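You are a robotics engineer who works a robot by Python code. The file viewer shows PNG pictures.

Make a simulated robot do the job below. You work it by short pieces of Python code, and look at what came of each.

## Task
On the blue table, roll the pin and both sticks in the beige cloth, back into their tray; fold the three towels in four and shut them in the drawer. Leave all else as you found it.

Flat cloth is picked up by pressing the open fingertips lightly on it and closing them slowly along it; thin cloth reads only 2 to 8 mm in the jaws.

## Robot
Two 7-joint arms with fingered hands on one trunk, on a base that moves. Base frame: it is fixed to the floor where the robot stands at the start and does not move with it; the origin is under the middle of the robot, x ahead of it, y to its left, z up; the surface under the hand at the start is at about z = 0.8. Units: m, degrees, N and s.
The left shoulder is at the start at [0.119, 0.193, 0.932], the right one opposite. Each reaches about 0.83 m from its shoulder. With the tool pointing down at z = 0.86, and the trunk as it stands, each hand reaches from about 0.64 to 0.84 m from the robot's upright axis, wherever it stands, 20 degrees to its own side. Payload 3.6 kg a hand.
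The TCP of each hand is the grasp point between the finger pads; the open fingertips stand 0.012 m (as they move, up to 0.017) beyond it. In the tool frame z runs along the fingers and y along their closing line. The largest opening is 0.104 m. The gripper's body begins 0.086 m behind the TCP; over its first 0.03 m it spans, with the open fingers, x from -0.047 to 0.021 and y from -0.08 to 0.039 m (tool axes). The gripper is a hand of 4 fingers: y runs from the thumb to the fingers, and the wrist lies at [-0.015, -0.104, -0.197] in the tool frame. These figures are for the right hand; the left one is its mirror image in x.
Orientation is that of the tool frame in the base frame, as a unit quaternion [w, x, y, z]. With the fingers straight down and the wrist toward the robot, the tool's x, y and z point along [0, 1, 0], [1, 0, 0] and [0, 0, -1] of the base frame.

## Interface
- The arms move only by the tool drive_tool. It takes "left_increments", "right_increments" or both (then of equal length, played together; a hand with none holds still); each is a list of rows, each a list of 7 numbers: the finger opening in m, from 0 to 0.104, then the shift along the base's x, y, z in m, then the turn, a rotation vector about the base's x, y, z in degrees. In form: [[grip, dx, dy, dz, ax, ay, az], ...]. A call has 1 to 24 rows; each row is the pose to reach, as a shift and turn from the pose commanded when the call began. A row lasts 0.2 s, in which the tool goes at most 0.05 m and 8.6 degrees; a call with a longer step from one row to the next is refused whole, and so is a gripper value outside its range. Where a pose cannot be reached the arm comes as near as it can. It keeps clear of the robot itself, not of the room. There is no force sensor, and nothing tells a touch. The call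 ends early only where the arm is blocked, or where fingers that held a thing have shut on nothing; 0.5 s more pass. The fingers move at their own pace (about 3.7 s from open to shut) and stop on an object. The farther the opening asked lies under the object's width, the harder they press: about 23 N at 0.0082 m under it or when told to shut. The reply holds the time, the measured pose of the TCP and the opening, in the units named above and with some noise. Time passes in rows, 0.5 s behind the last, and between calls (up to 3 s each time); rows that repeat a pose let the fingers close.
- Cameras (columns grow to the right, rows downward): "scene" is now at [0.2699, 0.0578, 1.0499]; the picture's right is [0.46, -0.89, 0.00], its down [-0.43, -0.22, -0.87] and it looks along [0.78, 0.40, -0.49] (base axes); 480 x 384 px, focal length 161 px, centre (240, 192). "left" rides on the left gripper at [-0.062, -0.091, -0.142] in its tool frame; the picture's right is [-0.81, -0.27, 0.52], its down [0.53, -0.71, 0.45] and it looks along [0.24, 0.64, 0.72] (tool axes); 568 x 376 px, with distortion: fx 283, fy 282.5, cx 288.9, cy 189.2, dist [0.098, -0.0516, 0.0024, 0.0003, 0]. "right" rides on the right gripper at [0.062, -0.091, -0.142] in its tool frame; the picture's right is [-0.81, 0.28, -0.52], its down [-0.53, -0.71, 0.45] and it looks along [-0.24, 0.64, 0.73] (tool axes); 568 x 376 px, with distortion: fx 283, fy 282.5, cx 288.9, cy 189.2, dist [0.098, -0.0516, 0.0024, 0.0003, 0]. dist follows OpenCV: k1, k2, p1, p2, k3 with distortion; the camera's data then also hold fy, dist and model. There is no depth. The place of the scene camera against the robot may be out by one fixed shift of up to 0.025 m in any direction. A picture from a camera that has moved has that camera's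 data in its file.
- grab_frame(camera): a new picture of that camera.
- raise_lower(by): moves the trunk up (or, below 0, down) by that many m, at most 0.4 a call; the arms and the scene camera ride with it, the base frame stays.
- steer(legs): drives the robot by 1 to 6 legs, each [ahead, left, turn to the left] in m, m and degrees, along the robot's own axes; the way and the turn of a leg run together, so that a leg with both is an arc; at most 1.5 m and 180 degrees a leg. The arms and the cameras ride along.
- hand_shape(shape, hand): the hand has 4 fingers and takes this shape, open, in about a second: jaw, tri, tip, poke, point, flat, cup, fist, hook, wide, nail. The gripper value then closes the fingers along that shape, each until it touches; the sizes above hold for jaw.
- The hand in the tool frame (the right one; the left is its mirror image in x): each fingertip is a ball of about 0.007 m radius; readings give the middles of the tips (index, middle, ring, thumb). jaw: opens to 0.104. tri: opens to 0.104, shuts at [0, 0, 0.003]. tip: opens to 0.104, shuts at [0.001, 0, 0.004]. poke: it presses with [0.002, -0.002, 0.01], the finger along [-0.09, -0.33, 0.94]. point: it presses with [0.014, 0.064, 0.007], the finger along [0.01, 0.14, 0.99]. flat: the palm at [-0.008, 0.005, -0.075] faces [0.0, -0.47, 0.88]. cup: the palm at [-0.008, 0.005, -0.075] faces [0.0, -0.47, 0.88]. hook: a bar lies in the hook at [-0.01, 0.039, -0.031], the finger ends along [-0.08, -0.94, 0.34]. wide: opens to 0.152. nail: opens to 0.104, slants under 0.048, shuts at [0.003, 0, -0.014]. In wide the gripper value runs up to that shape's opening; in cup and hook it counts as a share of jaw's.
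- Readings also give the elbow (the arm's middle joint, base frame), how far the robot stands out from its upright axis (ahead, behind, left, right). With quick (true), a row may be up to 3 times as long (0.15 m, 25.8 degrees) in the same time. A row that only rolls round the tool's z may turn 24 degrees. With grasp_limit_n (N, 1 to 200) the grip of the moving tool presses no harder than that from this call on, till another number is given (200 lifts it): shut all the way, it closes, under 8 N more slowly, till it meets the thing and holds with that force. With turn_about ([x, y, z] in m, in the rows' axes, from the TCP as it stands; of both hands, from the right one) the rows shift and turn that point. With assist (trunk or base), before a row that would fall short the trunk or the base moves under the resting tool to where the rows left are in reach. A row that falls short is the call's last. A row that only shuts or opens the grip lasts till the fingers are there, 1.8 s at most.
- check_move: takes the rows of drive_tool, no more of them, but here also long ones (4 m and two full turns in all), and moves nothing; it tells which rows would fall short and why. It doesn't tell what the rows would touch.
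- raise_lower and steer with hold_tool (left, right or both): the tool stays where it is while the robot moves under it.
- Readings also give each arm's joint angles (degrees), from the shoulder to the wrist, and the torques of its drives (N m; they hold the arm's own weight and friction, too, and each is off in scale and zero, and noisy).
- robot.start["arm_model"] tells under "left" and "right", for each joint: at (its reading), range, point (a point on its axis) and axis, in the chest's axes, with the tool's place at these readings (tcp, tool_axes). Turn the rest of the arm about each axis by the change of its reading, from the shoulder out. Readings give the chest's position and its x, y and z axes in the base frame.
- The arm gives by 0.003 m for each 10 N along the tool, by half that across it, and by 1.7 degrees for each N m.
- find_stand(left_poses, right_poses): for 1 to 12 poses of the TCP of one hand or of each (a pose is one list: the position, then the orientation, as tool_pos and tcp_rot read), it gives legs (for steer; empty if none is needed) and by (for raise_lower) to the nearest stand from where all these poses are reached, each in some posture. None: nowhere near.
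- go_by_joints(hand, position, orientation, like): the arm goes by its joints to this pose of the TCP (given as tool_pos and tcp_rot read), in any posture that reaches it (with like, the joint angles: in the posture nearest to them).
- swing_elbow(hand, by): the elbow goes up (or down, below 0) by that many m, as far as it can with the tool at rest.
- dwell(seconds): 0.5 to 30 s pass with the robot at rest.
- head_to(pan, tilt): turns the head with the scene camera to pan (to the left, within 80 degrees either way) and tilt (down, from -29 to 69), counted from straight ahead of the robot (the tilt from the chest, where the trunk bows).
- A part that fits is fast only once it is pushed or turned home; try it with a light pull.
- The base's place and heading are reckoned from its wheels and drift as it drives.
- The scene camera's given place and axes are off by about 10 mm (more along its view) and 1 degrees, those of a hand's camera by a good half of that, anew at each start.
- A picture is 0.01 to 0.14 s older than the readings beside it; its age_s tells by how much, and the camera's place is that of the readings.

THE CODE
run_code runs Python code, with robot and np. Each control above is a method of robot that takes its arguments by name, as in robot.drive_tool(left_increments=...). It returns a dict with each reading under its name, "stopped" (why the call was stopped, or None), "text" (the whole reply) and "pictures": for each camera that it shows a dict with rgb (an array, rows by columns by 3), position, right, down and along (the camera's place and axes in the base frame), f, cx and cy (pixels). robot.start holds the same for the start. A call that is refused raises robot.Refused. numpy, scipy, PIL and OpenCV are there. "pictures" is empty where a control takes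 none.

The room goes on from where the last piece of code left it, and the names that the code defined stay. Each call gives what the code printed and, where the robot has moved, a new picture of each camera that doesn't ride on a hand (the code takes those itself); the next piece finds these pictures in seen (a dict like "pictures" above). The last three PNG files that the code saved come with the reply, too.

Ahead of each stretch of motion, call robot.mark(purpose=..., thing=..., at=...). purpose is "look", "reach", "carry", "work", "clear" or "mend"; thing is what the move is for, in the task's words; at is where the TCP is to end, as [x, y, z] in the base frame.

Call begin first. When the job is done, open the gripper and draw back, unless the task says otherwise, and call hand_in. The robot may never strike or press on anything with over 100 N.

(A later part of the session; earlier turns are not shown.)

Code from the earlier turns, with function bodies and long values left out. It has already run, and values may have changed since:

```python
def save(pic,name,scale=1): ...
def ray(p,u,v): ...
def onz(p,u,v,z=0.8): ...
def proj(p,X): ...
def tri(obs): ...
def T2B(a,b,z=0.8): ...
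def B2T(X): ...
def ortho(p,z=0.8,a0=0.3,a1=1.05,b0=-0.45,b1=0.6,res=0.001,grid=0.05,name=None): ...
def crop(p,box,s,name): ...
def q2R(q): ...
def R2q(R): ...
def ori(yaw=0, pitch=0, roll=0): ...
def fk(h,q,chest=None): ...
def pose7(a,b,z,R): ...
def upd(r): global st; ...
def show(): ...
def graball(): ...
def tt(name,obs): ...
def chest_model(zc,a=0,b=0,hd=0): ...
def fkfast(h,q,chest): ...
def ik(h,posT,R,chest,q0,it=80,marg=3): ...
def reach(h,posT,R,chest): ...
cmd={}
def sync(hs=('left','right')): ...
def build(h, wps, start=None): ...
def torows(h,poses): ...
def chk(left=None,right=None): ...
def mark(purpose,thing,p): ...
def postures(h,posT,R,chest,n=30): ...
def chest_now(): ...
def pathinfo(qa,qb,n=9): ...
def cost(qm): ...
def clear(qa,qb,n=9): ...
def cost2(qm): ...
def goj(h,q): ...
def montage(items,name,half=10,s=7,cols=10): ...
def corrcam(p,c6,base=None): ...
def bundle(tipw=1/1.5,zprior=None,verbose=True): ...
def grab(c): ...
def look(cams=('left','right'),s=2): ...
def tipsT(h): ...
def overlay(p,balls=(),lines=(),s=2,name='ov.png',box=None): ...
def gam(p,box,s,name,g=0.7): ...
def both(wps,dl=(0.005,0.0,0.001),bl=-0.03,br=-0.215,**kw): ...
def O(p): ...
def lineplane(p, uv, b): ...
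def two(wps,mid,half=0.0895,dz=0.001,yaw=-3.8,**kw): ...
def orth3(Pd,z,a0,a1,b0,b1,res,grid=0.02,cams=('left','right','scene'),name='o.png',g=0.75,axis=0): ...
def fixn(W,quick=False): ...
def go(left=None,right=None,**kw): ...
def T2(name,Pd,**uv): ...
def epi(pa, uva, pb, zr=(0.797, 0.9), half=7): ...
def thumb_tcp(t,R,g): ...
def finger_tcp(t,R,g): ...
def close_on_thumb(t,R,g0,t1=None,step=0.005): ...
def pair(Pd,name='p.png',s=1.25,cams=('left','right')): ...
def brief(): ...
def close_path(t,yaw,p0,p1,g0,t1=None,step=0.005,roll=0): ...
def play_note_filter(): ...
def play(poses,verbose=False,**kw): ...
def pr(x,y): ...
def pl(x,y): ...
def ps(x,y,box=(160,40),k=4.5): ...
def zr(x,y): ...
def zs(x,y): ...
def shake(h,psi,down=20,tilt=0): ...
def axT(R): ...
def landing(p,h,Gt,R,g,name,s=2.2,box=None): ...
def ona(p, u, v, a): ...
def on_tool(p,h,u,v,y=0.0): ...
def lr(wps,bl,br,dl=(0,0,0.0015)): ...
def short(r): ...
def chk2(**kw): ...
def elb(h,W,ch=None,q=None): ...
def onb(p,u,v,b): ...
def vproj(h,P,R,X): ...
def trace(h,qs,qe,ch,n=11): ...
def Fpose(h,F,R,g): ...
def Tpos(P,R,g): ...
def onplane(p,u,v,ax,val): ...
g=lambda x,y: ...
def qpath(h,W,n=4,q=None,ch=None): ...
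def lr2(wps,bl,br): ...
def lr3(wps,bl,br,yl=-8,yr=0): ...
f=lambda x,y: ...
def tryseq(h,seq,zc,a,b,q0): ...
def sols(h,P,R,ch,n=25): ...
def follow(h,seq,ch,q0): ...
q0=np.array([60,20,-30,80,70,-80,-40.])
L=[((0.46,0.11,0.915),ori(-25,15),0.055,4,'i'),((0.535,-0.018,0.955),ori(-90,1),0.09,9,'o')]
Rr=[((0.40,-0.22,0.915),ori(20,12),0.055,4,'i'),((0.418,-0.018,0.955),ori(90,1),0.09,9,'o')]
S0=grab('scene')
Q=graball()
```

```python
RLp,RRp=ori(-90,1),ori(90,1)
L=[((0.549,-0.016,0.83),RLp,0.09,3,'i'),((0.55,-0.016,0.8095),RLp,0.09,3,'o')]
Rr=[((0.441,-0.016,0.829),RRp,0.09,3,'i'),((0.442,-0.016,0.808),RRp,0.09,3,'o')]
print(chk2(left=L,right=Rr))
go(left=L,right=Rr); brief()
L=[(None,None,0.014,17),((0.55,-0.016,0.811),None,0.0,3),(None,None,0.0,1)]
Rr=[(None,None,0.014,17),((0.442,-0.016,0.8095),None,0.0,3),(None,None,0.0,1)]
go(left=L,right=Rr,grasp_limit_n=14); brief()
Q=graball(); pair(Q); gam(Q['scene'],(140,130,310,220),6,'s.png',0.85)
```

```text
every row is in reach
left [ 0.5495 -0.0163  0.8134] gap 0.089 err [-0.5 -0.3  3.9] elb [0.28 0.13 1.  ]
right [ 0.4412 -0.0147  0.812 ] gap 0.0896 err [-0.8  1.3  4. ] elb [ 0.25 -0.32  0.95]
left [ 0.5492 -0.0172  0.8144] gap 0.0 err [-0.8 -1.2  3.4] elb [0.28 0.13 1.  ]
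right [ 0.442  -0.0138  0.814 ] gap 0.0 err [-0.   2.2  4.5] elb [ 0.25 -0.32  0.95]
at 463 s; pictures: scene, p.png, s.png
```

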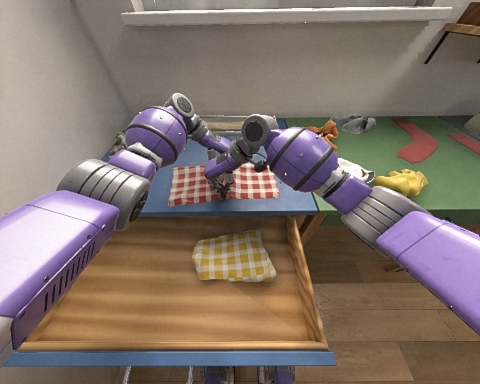

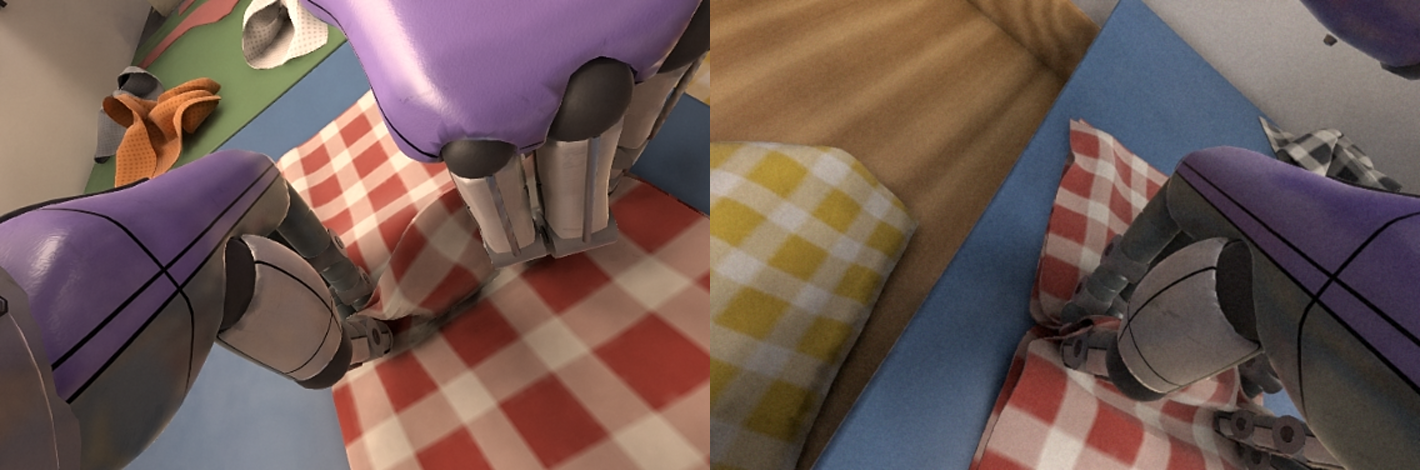

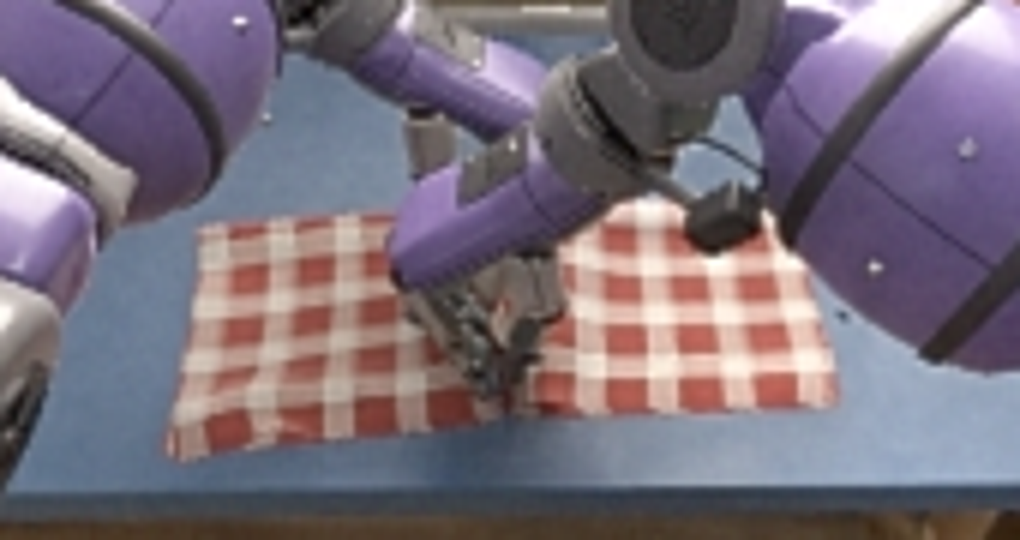

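```python
gam(Q['left'],(250,130,430,310),5.5,'l.png',0.6); gam(Q['right'],(230,200,380,340),7,'r.png',0.55); gam(Q['scene'],(205,165,245,205),24,'s.png',0.6)
print(tipsT('left'),tipsT('right'))
```

```text
[[ 0.5454 -0.0219  0.8104]
 [ 0.5604 -0.0214  0.8107]
 [ 0.577  -0.0196  0.8137]
 [ 0.5477 -0.0042  0.8111]] [[ 0.4319 -0.0145  0.8111]
 [ 0.4544 -0.0125  0.8095]
 [ 0.47   -0.0136  0.8137]
 [ 0.4443 -0.0289  0.8103]]
at 463 s; pictures: l.png, r.png, s.png
```

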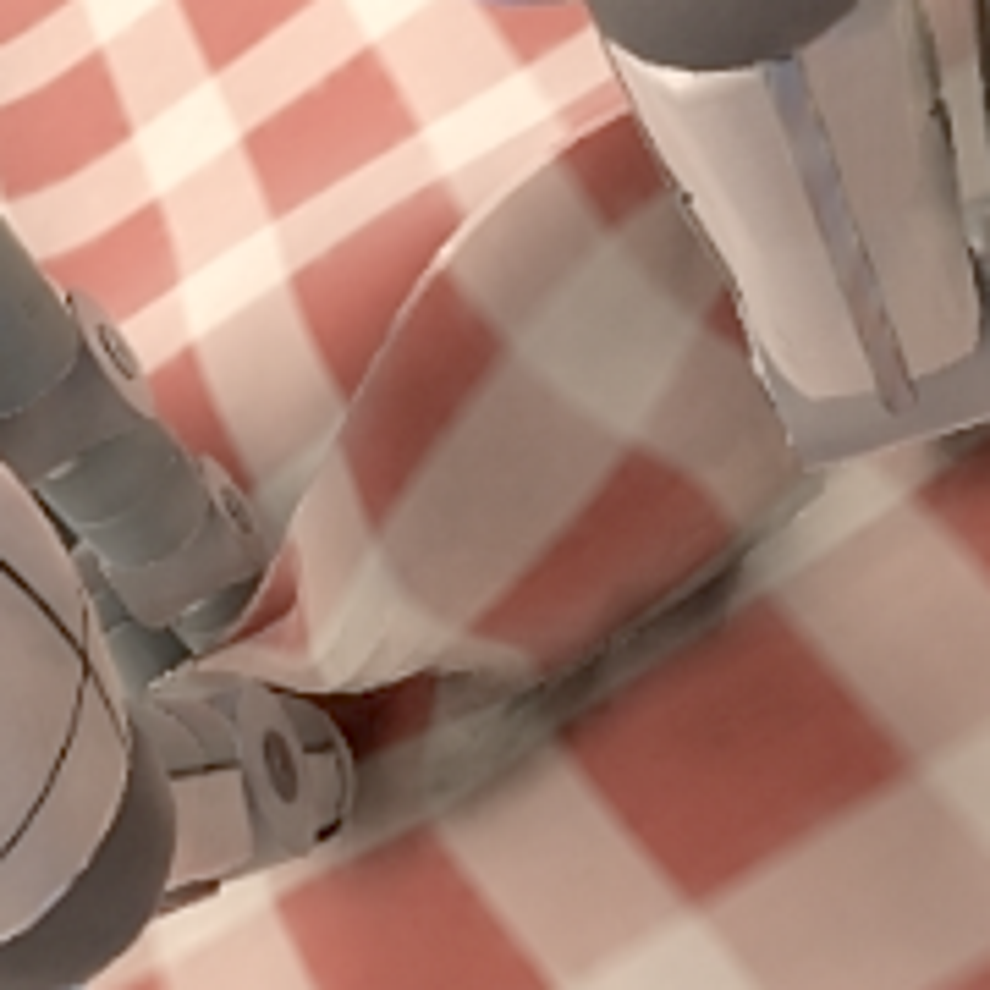

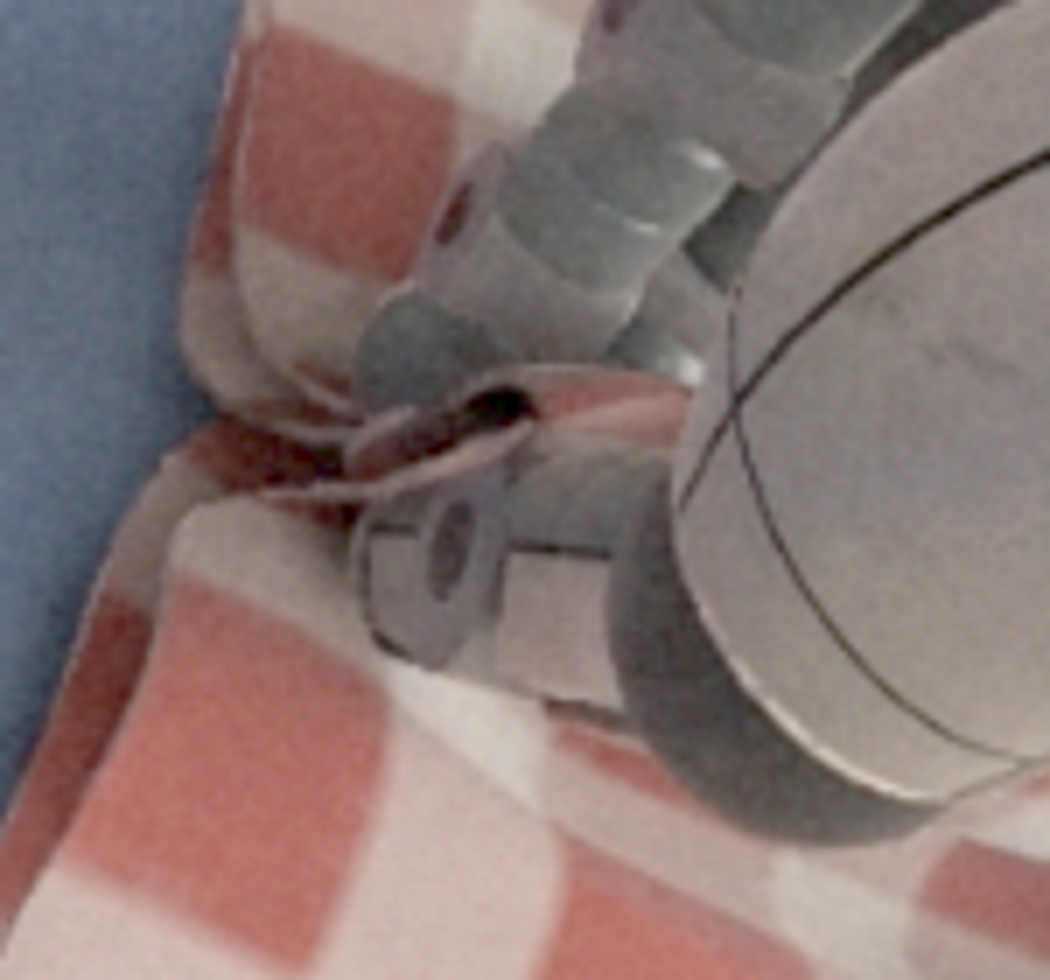

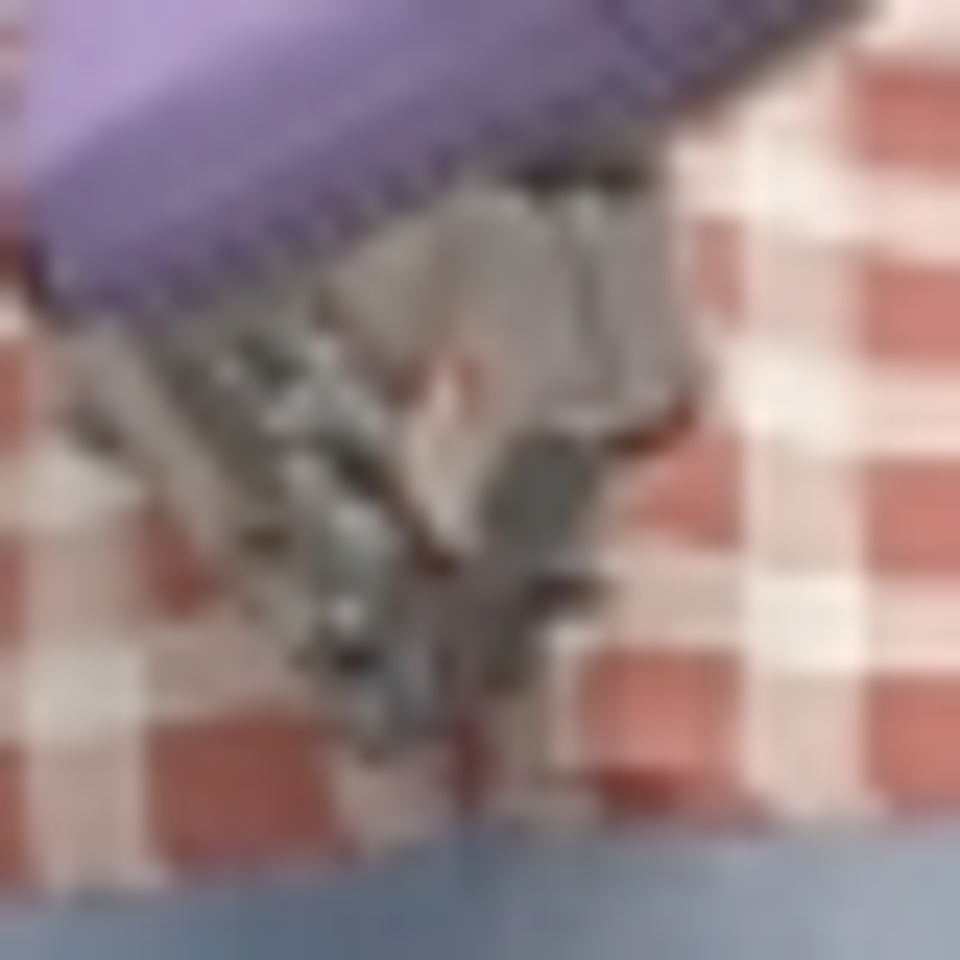

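```python
mark('work','red towel',(0.42,-0.016,1.02))
SEP=0.108
def pairw(wps,sep=None,dz=0.0015):
    sep=SEP if sep is None else sep
    L=[((a+sep,b,z+dz),ori(-90,-p),g,n,e) for a,b,z,p,g,n,e in wps]
    R_=[((a,b,z),ori(90,p),g,n,e) for a,b,z,p,g,n,e in wps]
    return dict(left=L,right=R_)
W=pairw([(0.435,-0.016,0.915,0,0.0,6,'io')])
print(chk2(**W)); go(**W); brief()
Q=graball(); pair(Q); gam(Q['scene'],(140,130,310,220),6,'s.png',0.85)
```

```text
every row is in reach
left [ 0.5428 -0.0155  0.9159] gap 0.0 err [-0.2  0.5 -0.6] elb [0.29 0.16 1.03]
right [ 0.4346 -0.0154  0.915 ] gap 0.0 err [-0.4  0.6  0. ] elb [ 0.28 -0.32  0.99]
at 465 s; pictures: scene, p.png, s.png
```

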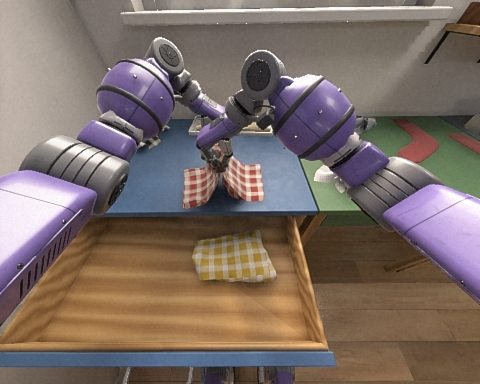

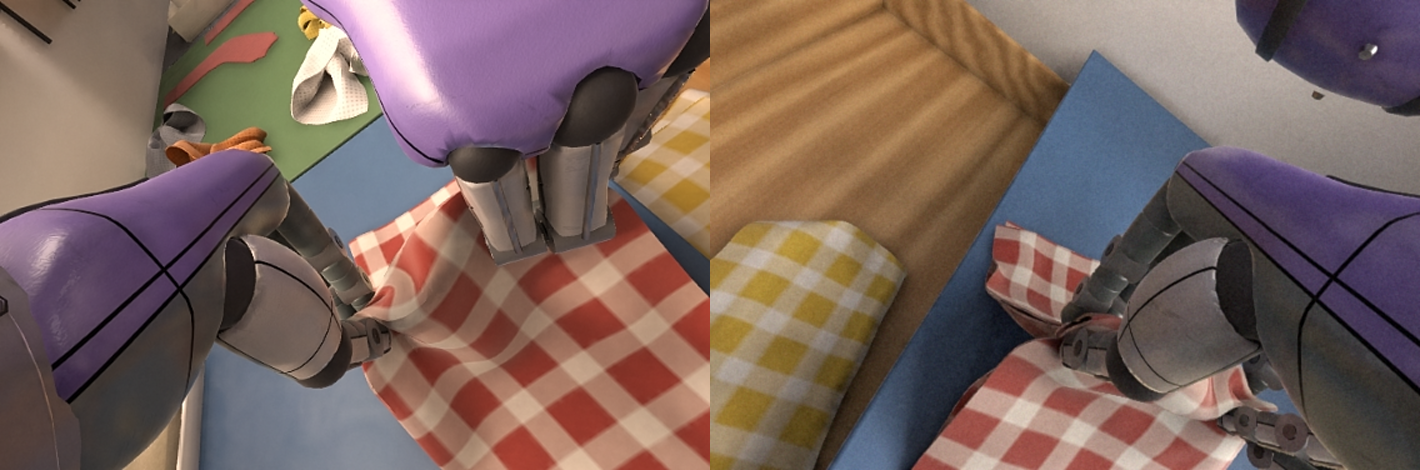

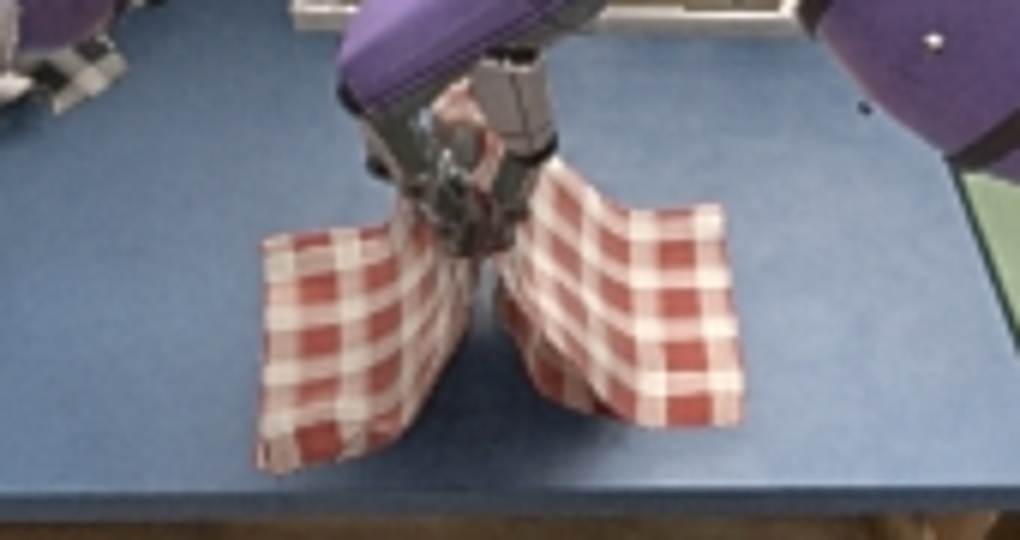

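```python
upd(robot.raise_lower(by=0.085)); sync(('left','right')); cmd['left'][2]=0; cmd['right'][2]=0; show()
W=pairw([(0.39,0.03,1.02,0,0.0,3,'i'),(0.27,0.17,1.02,6,0.0,6,''),(0.208,0.275,0.96,12,0.0,5,''),(0.205,0.295,0.90,15,0.0,4,'o')])
print(chk2(**W),elb('left',W['left']),elb('right',W['right']))
Q=graball(); pair(Q); gam(Q['scene'],(150,110,310,230),6,'s.png',0.85)
```

```text
left pos [ 0.543  -0.0156  0.9981] ypr [-90.4   0.2  -0. ] gap 0.0 elbow [0.2776 0.1243 1.134 ] q [95.4, 5.5, -22.2, 39.6, 61.0, -98.6, -72.1]
right pos [ 0.4346 -0.0156  0.9984] ypr [90.   0.3 -0.1] gap 0.0 elbow [ 0.2588 -0.3016  1.072 ] q [84.4, 7.6, -43.3, 79.7, 71.2, -89.5, -35.7]
robot [-0.0828 -0.0924] 0.6 chest [-0.0418 -0.0895  1.2181] bow 24.4 travel [-0.44, 0.096] out [0.69, 0.26, 0.29, 0.29] head [0.0, 50.0] t 466.6 stopped None
every row is in reach [(0.0, 0.17, 64), (0.0, 0.31, 96), (0.0, 0.37, 101), (0.0, 0.37, 98)] [(0.0, -0.28, 87), (0.0, -0.19, 94), (0.0, -0.15, 83), (0.0, -0.15, 75)]
at 467 s; pictures: scene, p.png, s.png
```

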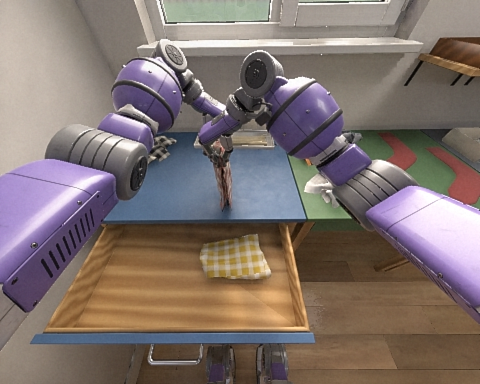

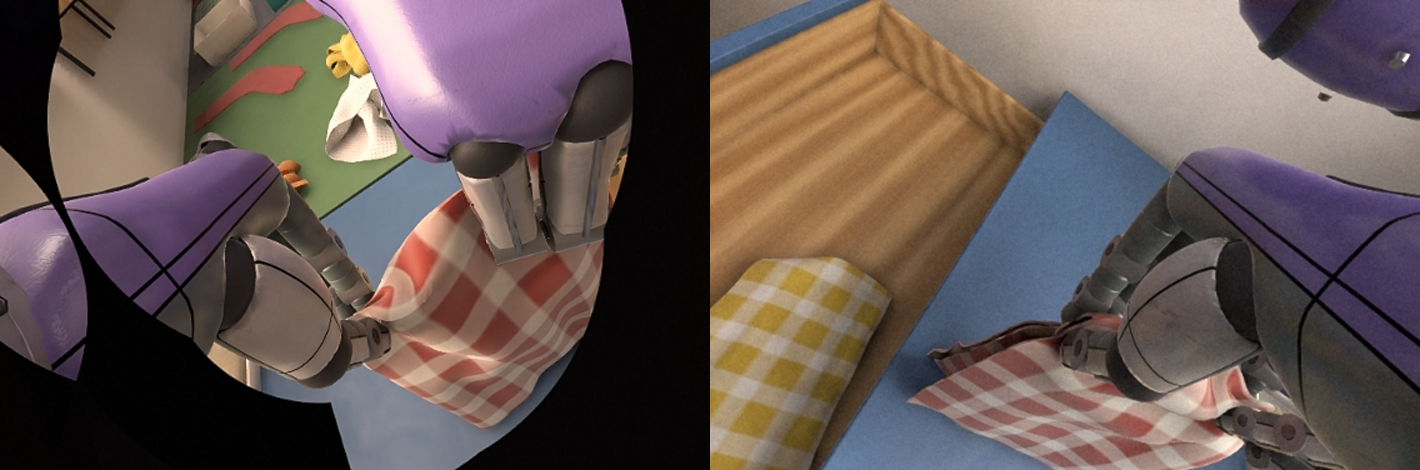

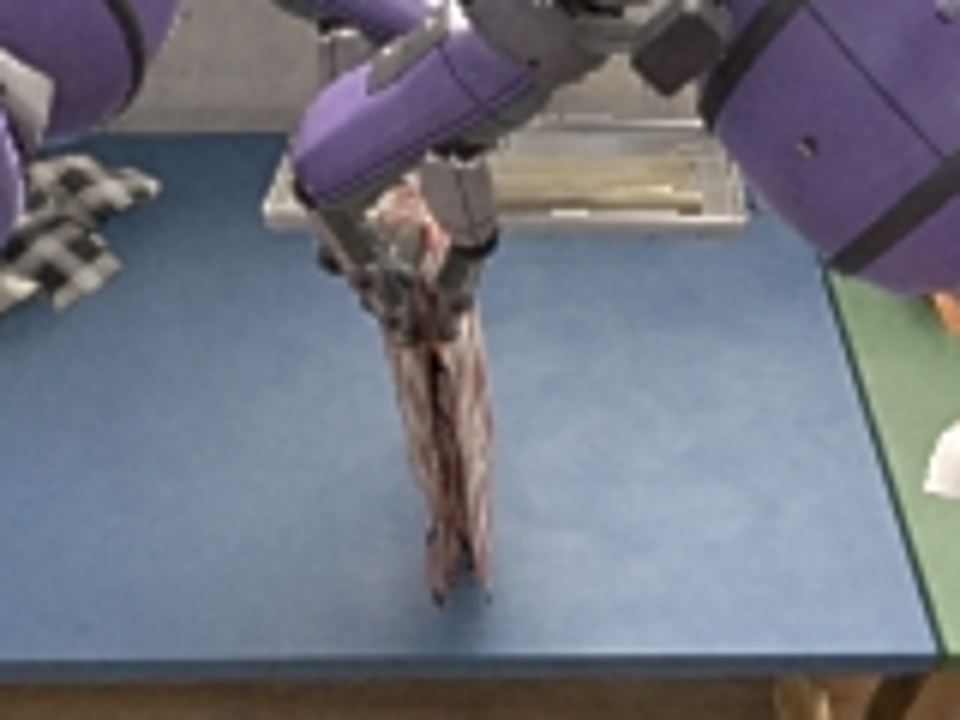

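```python
Q=graball(); show()
gam(Q['scene'],(0,0,480,384),2.5,'s.png',0.8); pair(Q)
o=ortho(Q['scene'],0.70,0.0,0.5,-0.3,0.5,0.001,0.05,'o.png')
```

```text
left pos [ 0.543  -0.0156  0.9981] ypr [-90.4   0.2  -0. ] gap 0.0 elbow [0.2776 0.1243 1.134 ] q [95.4, 5.5, -22.2, 39.6, 61.0, -98.6, -72.1]
right pos [ 0.4346 -0.0156  0.9984] ypr [90.   0.3 -0.1] gap 0.0 elbow [ 0.2588 -0.3016  1.072 ] q [84.4, 7.6, -43.3, 79.7, 71.2, -89.5, -35.7]
robot [-0.0828 -0.0924] 0.6 chest [-0.0418 -0.0895  1.2181] bow 24.4 travel [-0.44, 0.096] out [0.69, 0.26, 0.29, 0.29] head [0.0, 50.0] t 466.6 stopped None
at 468 s; pictures: s.png, p.png, o.png
```

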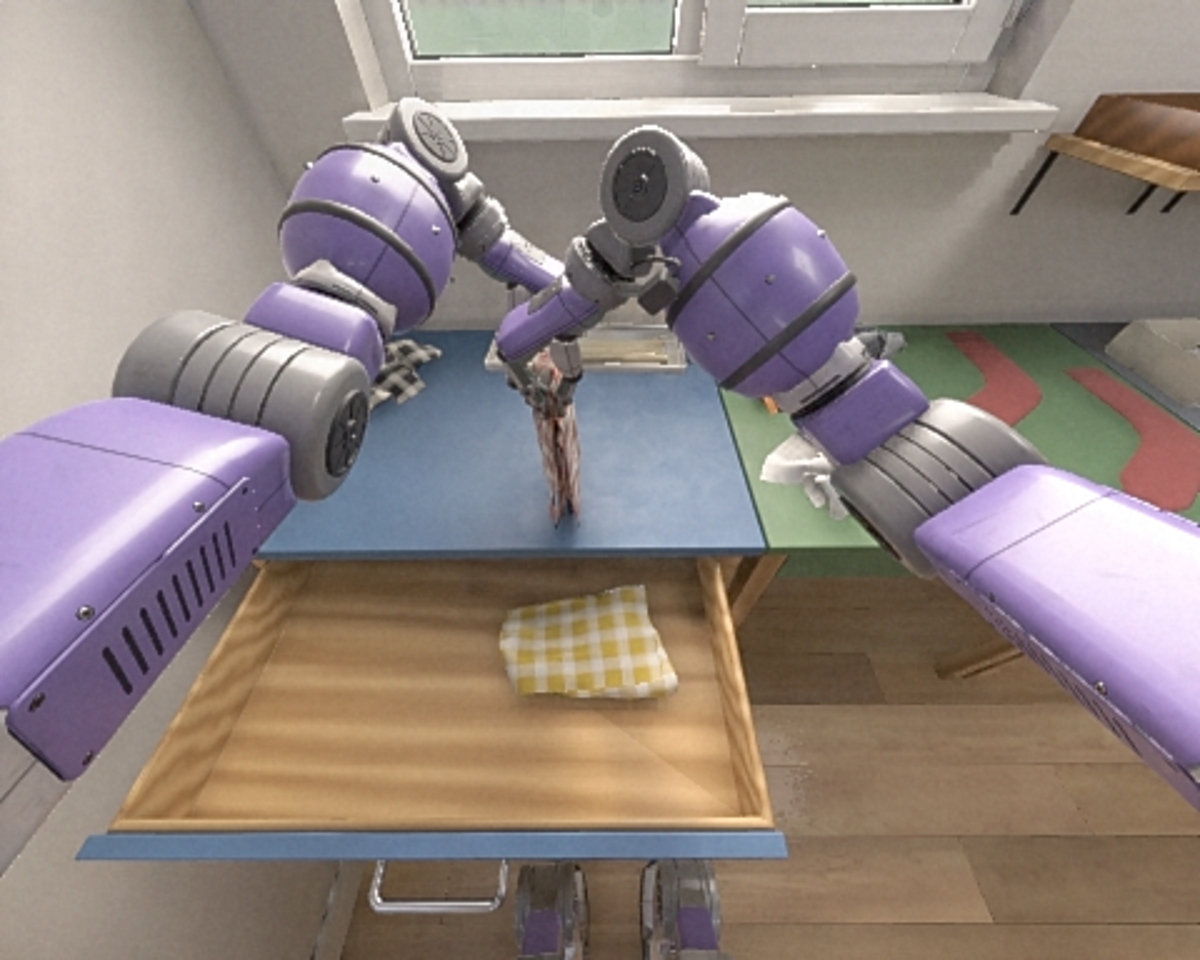

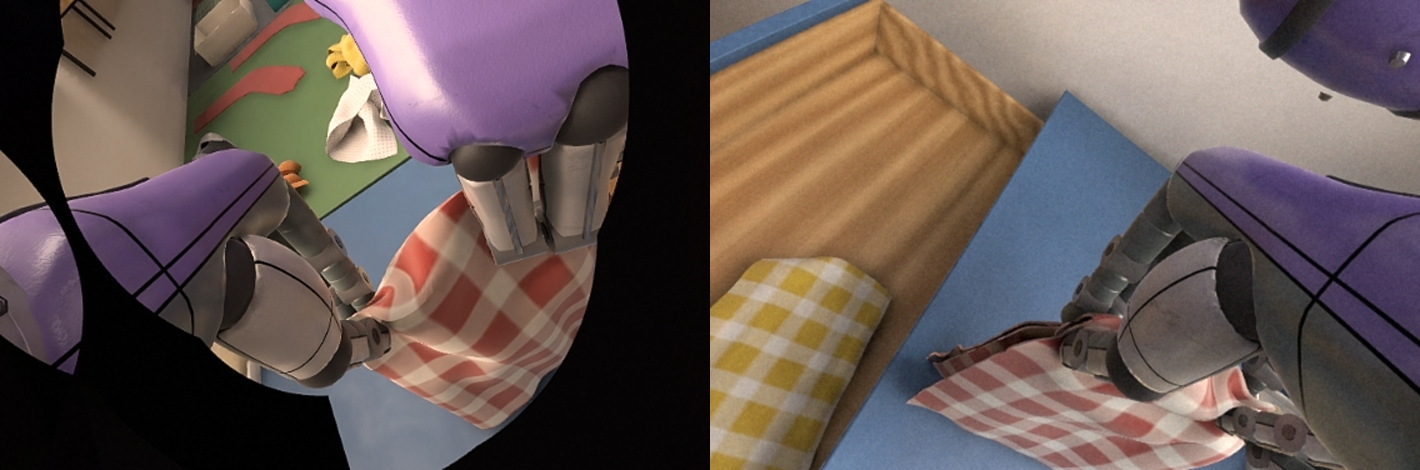

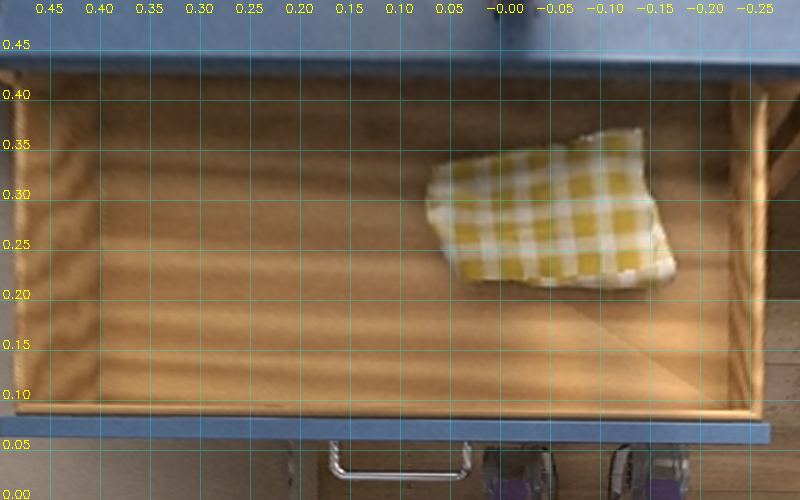

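```python
print(SEP)
Wf=pairw([(0.39,0.03,1.02,0,0.0,3,'i'),(0.27,0.17,1.02,6,0.0,6,''),(0.208,0.285,0.96,12,0.0,5,''),(0.205,0.315,0.885,15,0.0,4,'o'),(0.205,0.28,0.835,17,0.0,3,''),(0.205,0.22,0.785,20,0.0,3,''),(0.205,0.16,0.735,22,0.0,3,''),(0.205,0.125,0.705,22,0.0,3,'')])
for h in Wf: print(h,elb(h,Wf[h]))
print(chk2(**Wf))
```

```text
0.108
left [(0.0, 0.17, 64), (0.0, 0.31, 96), (0.0, 0.37, 99), (0.0, 0.37, 94), (0.0, 0.35, 96), (0.0, 0.33, 99), (0.0, 0.29, 97), (0.0, 0.26, 93)]
right [(0.0, -0.28, 87), (0.0, -0.19, 94), (0.0, -0.15, 80), (0.035, -0.15, 70), (0.0, -0.17, 72), (0.0, -0.23, 79), (0.0, -0.28, 81), (0.0, -0.3, 80)]
every row is in reach
at 468 s; pictures: scene
```

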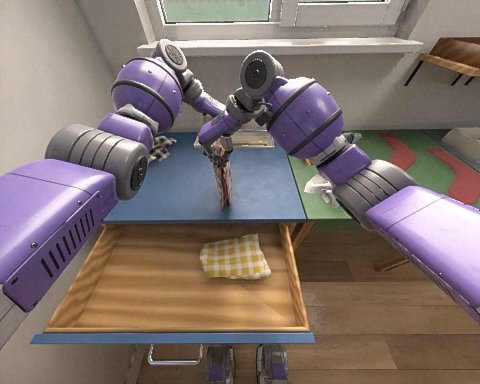

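```python
mark('carry','red towel',(0.205,0.305,0.88))
W=pairw([(0.39,0.03,1.02,0,0.0,3,'i'),(0.27,0.17,1.02,6,0.0,6,''),(0.208,0.28,0.96,12,0.0,5,''),(0.205,0.305,0.88,16,0.0,4,'o')])
go(**W); brief()
Q=graball(); gam(Q['scene'],(0,100,300,384),3.5,'s.png',0.8); pair(Q)
```

```text
left [0.3125 0.3043 0.8836] gap 0.0 err [-0.5 -0.7  2.1] elb [0.04 0.39 1.11]
right [0.2047 0.3055 0.881 ] gap 0.0 err [-0.3  0.5  1. ] elb [ 0.21 -0.14  1.06]
at 473 s; pictures: scene, s.png, p.png
```

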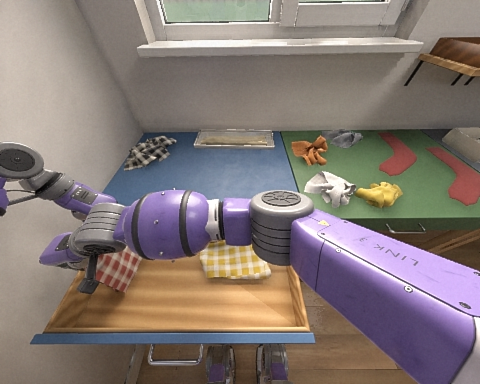

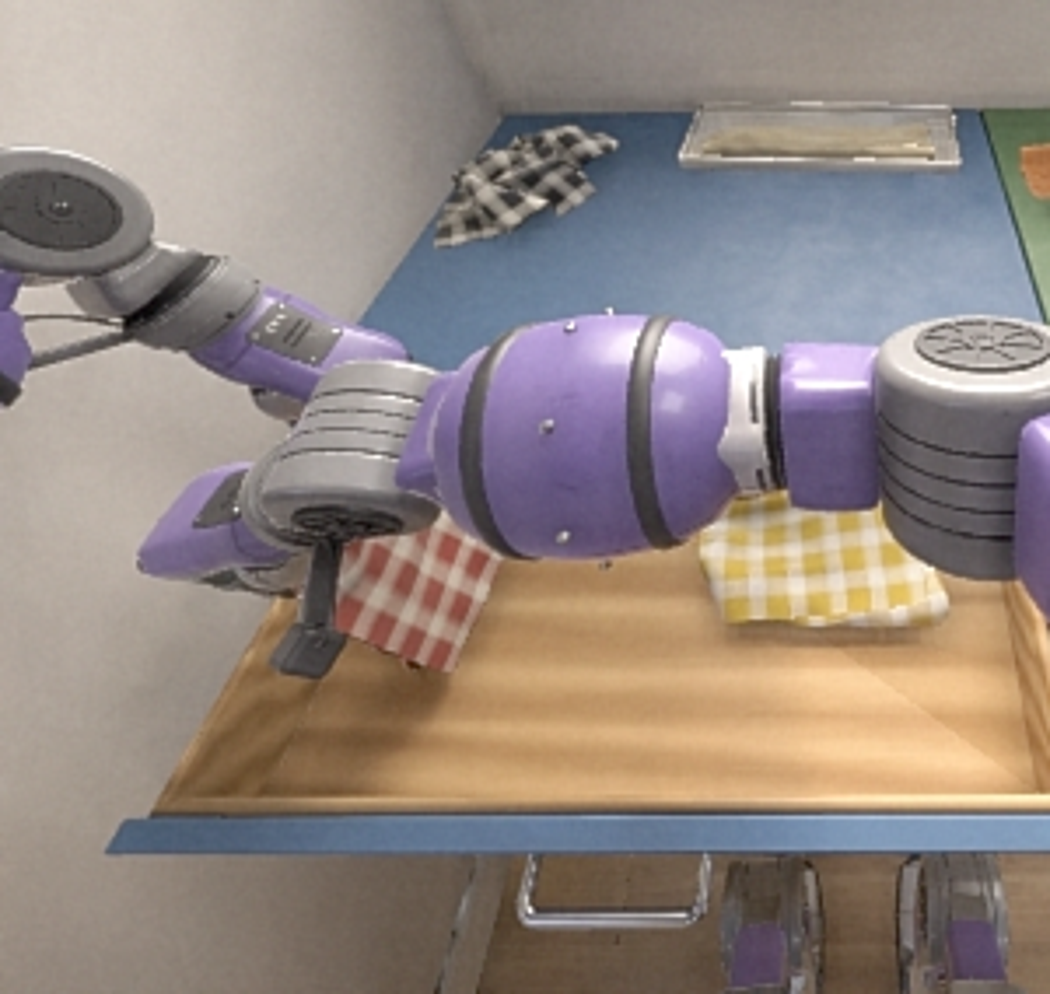

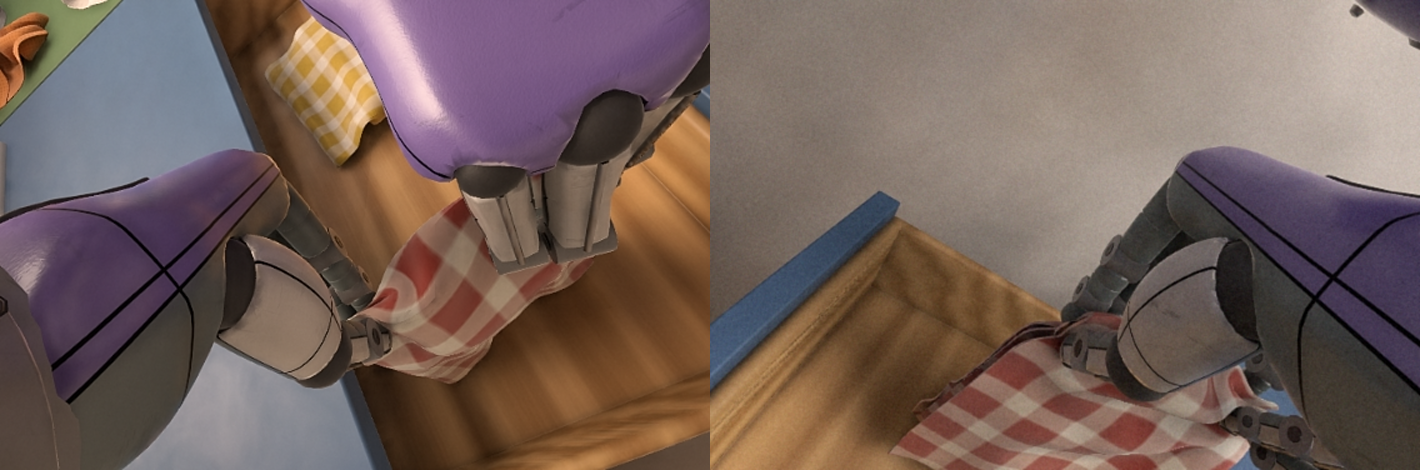

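```python
mark('carry','red towel',(0.205,0.125,0.705))
W=pairw([(0.205,0.295,0.858,17,0.0,2,'i'),(0.205,0.262,0.825,18,0.0,3,''),(0.205,0.215,0.785,20,0.0,4,'o')])
go(**W); brief()
Q=graball(); gam(Q['scene'],(0,100,300,384),3.5,'s.png',0.8); pair(Q)
```

```text
left [0.3131 0.2149 0.7885] gap 0.0 err [ 0.1 -0.1  2. ] elb [0.06 0.35 1.04]
right [0.2045 0.2152 0.7858] gap 0.0 err [-0.5  0.2  0.8] elb [ 0.19 -0.23  0.99]
at 476 s; pictures: scene, s.png, p.png
```

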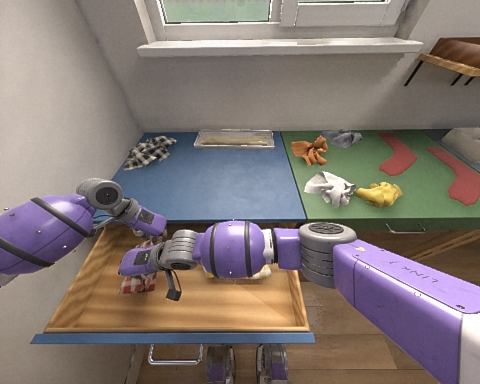

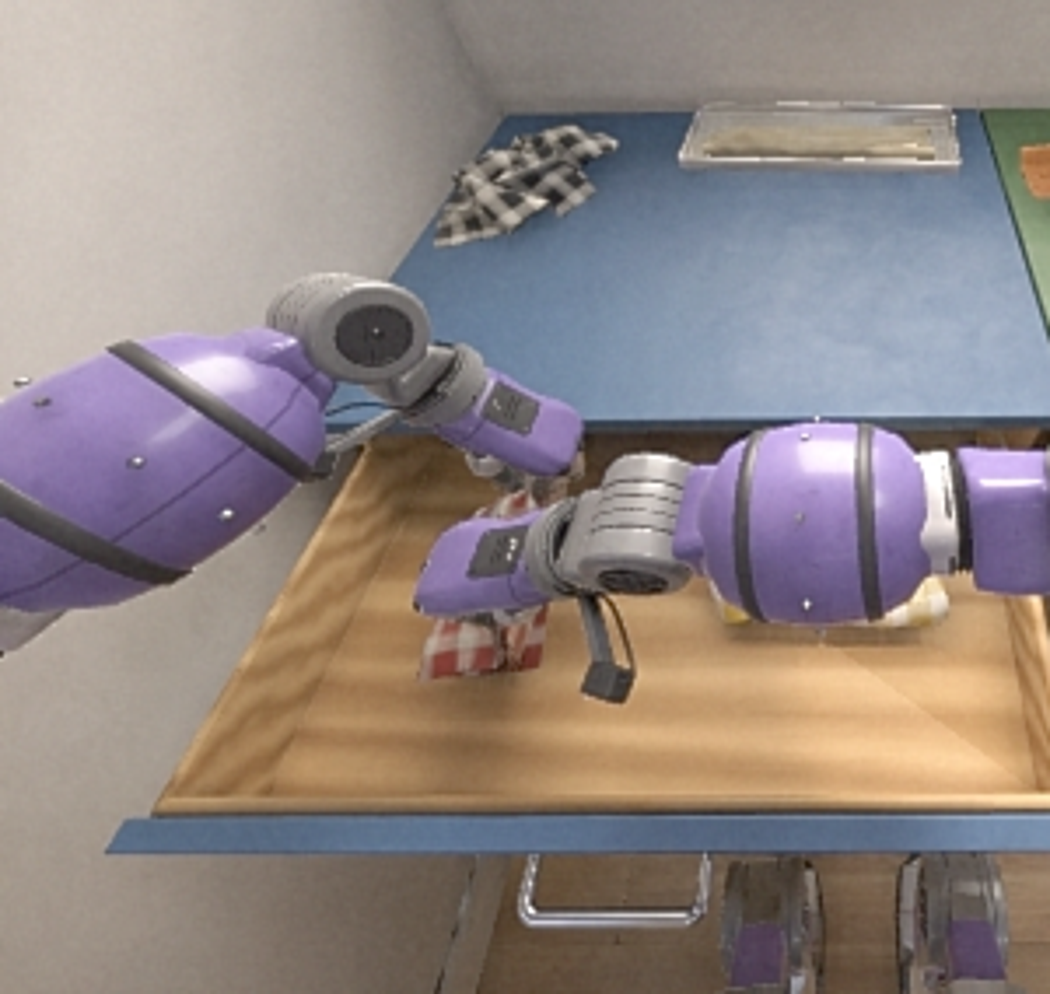

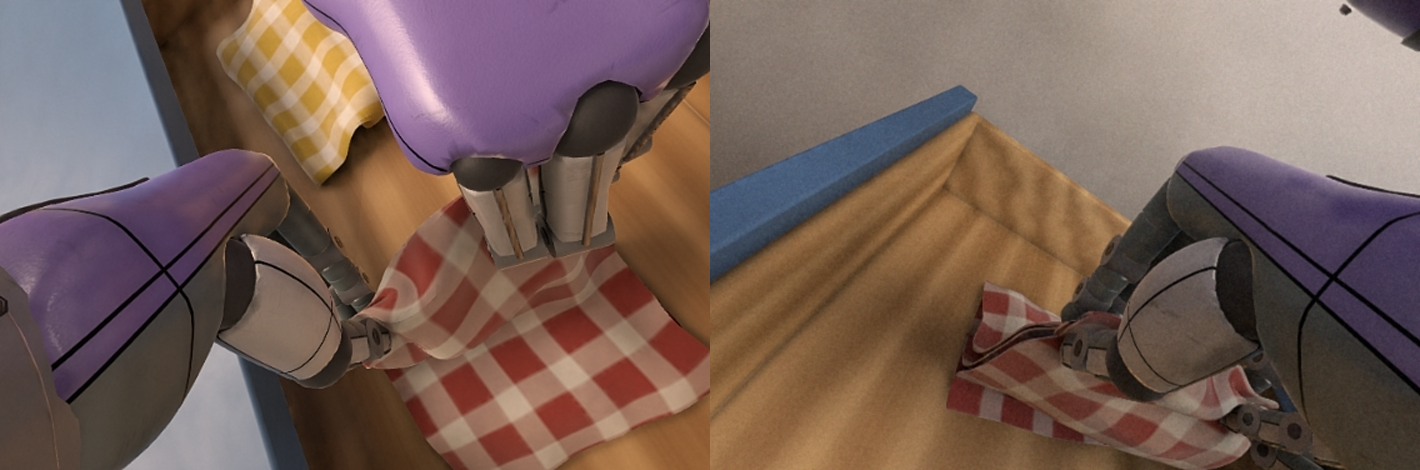

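```python
gam(Q['right'],(160,200,480,376),4,'r.png',0.6)
gam(Q['scene'],(100,250,180,310),12,'s.png',0.8)
for nm,(u,v) in dict(A=((987-710)/1.25,283/1.25),B=((948-710)/1.25,408/1.25),C=((1090-710)/1.25,440/1.25),D=((965-710)/1.25,360/1.25)).items():
    print(nm,B2T(onz(Q['right'],u,v,0.68)).round(3))
for nm,(u,v) in dict(A=(420/3.5,100+680/3.5),B=(542/3.5,100+665/3.5)).items():
    print(nm,B2T(onz(Q['scene'],u,v,0.68)).round(3))
```

```text
A [0.174 0.323 0.68 ]
B [0.183 0.215 0.68 ]
C [0.285 0.236 0.68 ]
D [0.182 0.248 0.68 ]
A [0.178 0.321 0.68 ]
B [0.188 0.21  0.68 ]
at 476 s; pictures: r.png, s.png
```

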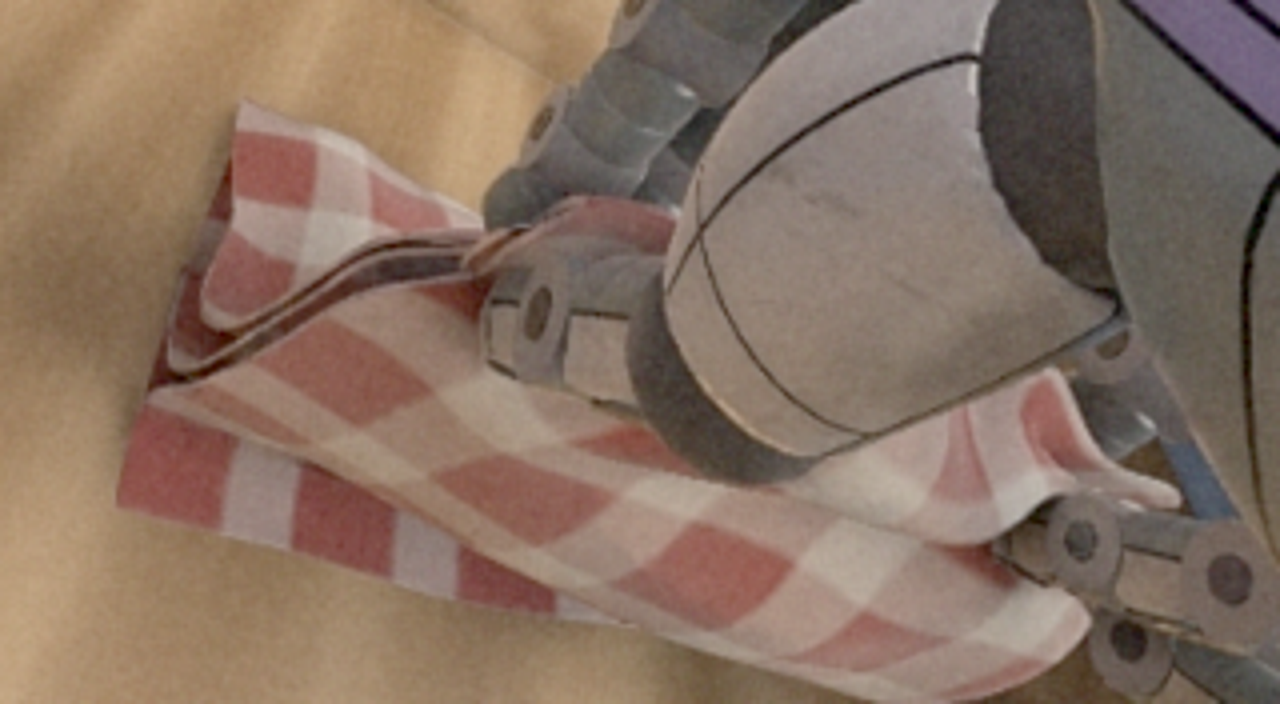

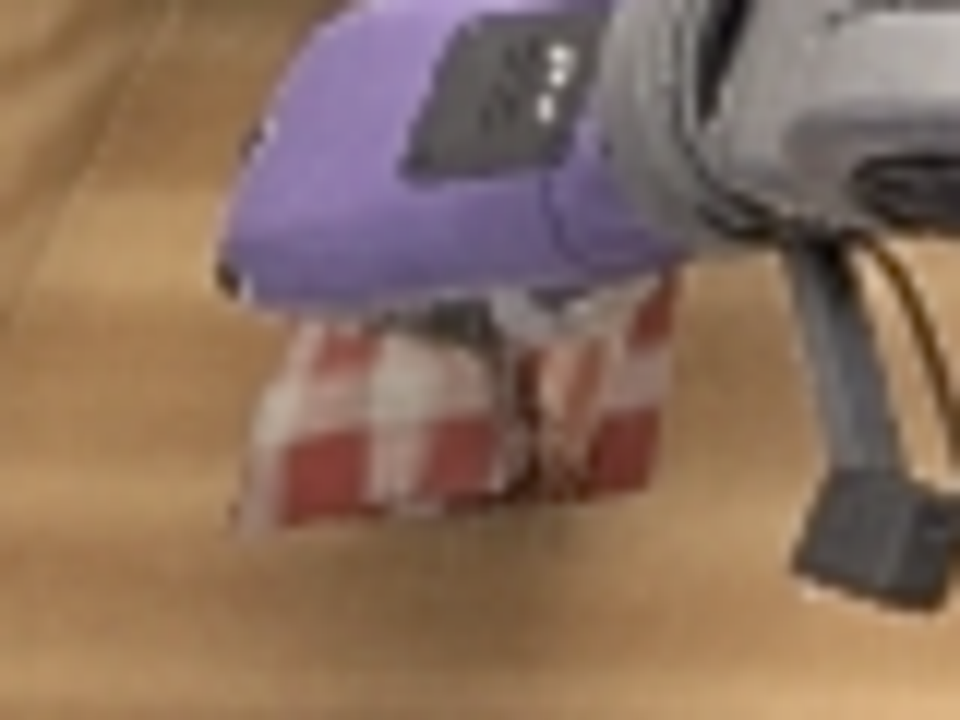

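```python
mark('mend','red towel',(0.205,0.308,0.888))
W=pairw([(0.205,0.265,0.84,19,0.0,3,'i'),(0.205,0.308,0.888,18,0.0,4,'o')])
go(**W); brief()
Q=graball(); gam(Q['scene'],(80,230,180,310),10,'s.png',0.8); gam(Q['right'],(130,200,480,376),3.5,'r.png',0.6)
```

```text
left [0.3128 0.308  0.8923] gap 0.0 err [-0.2 -0.   2.8] elb [0.04 0.39 1.11]
right [0.2048 0.3078 0.8889] gap 0.0 err [-0.2 -0.2  0.9] elb [ 0.2  -0.14  1.04]
at 478 s; pictures: scene, s.png, r.png
```

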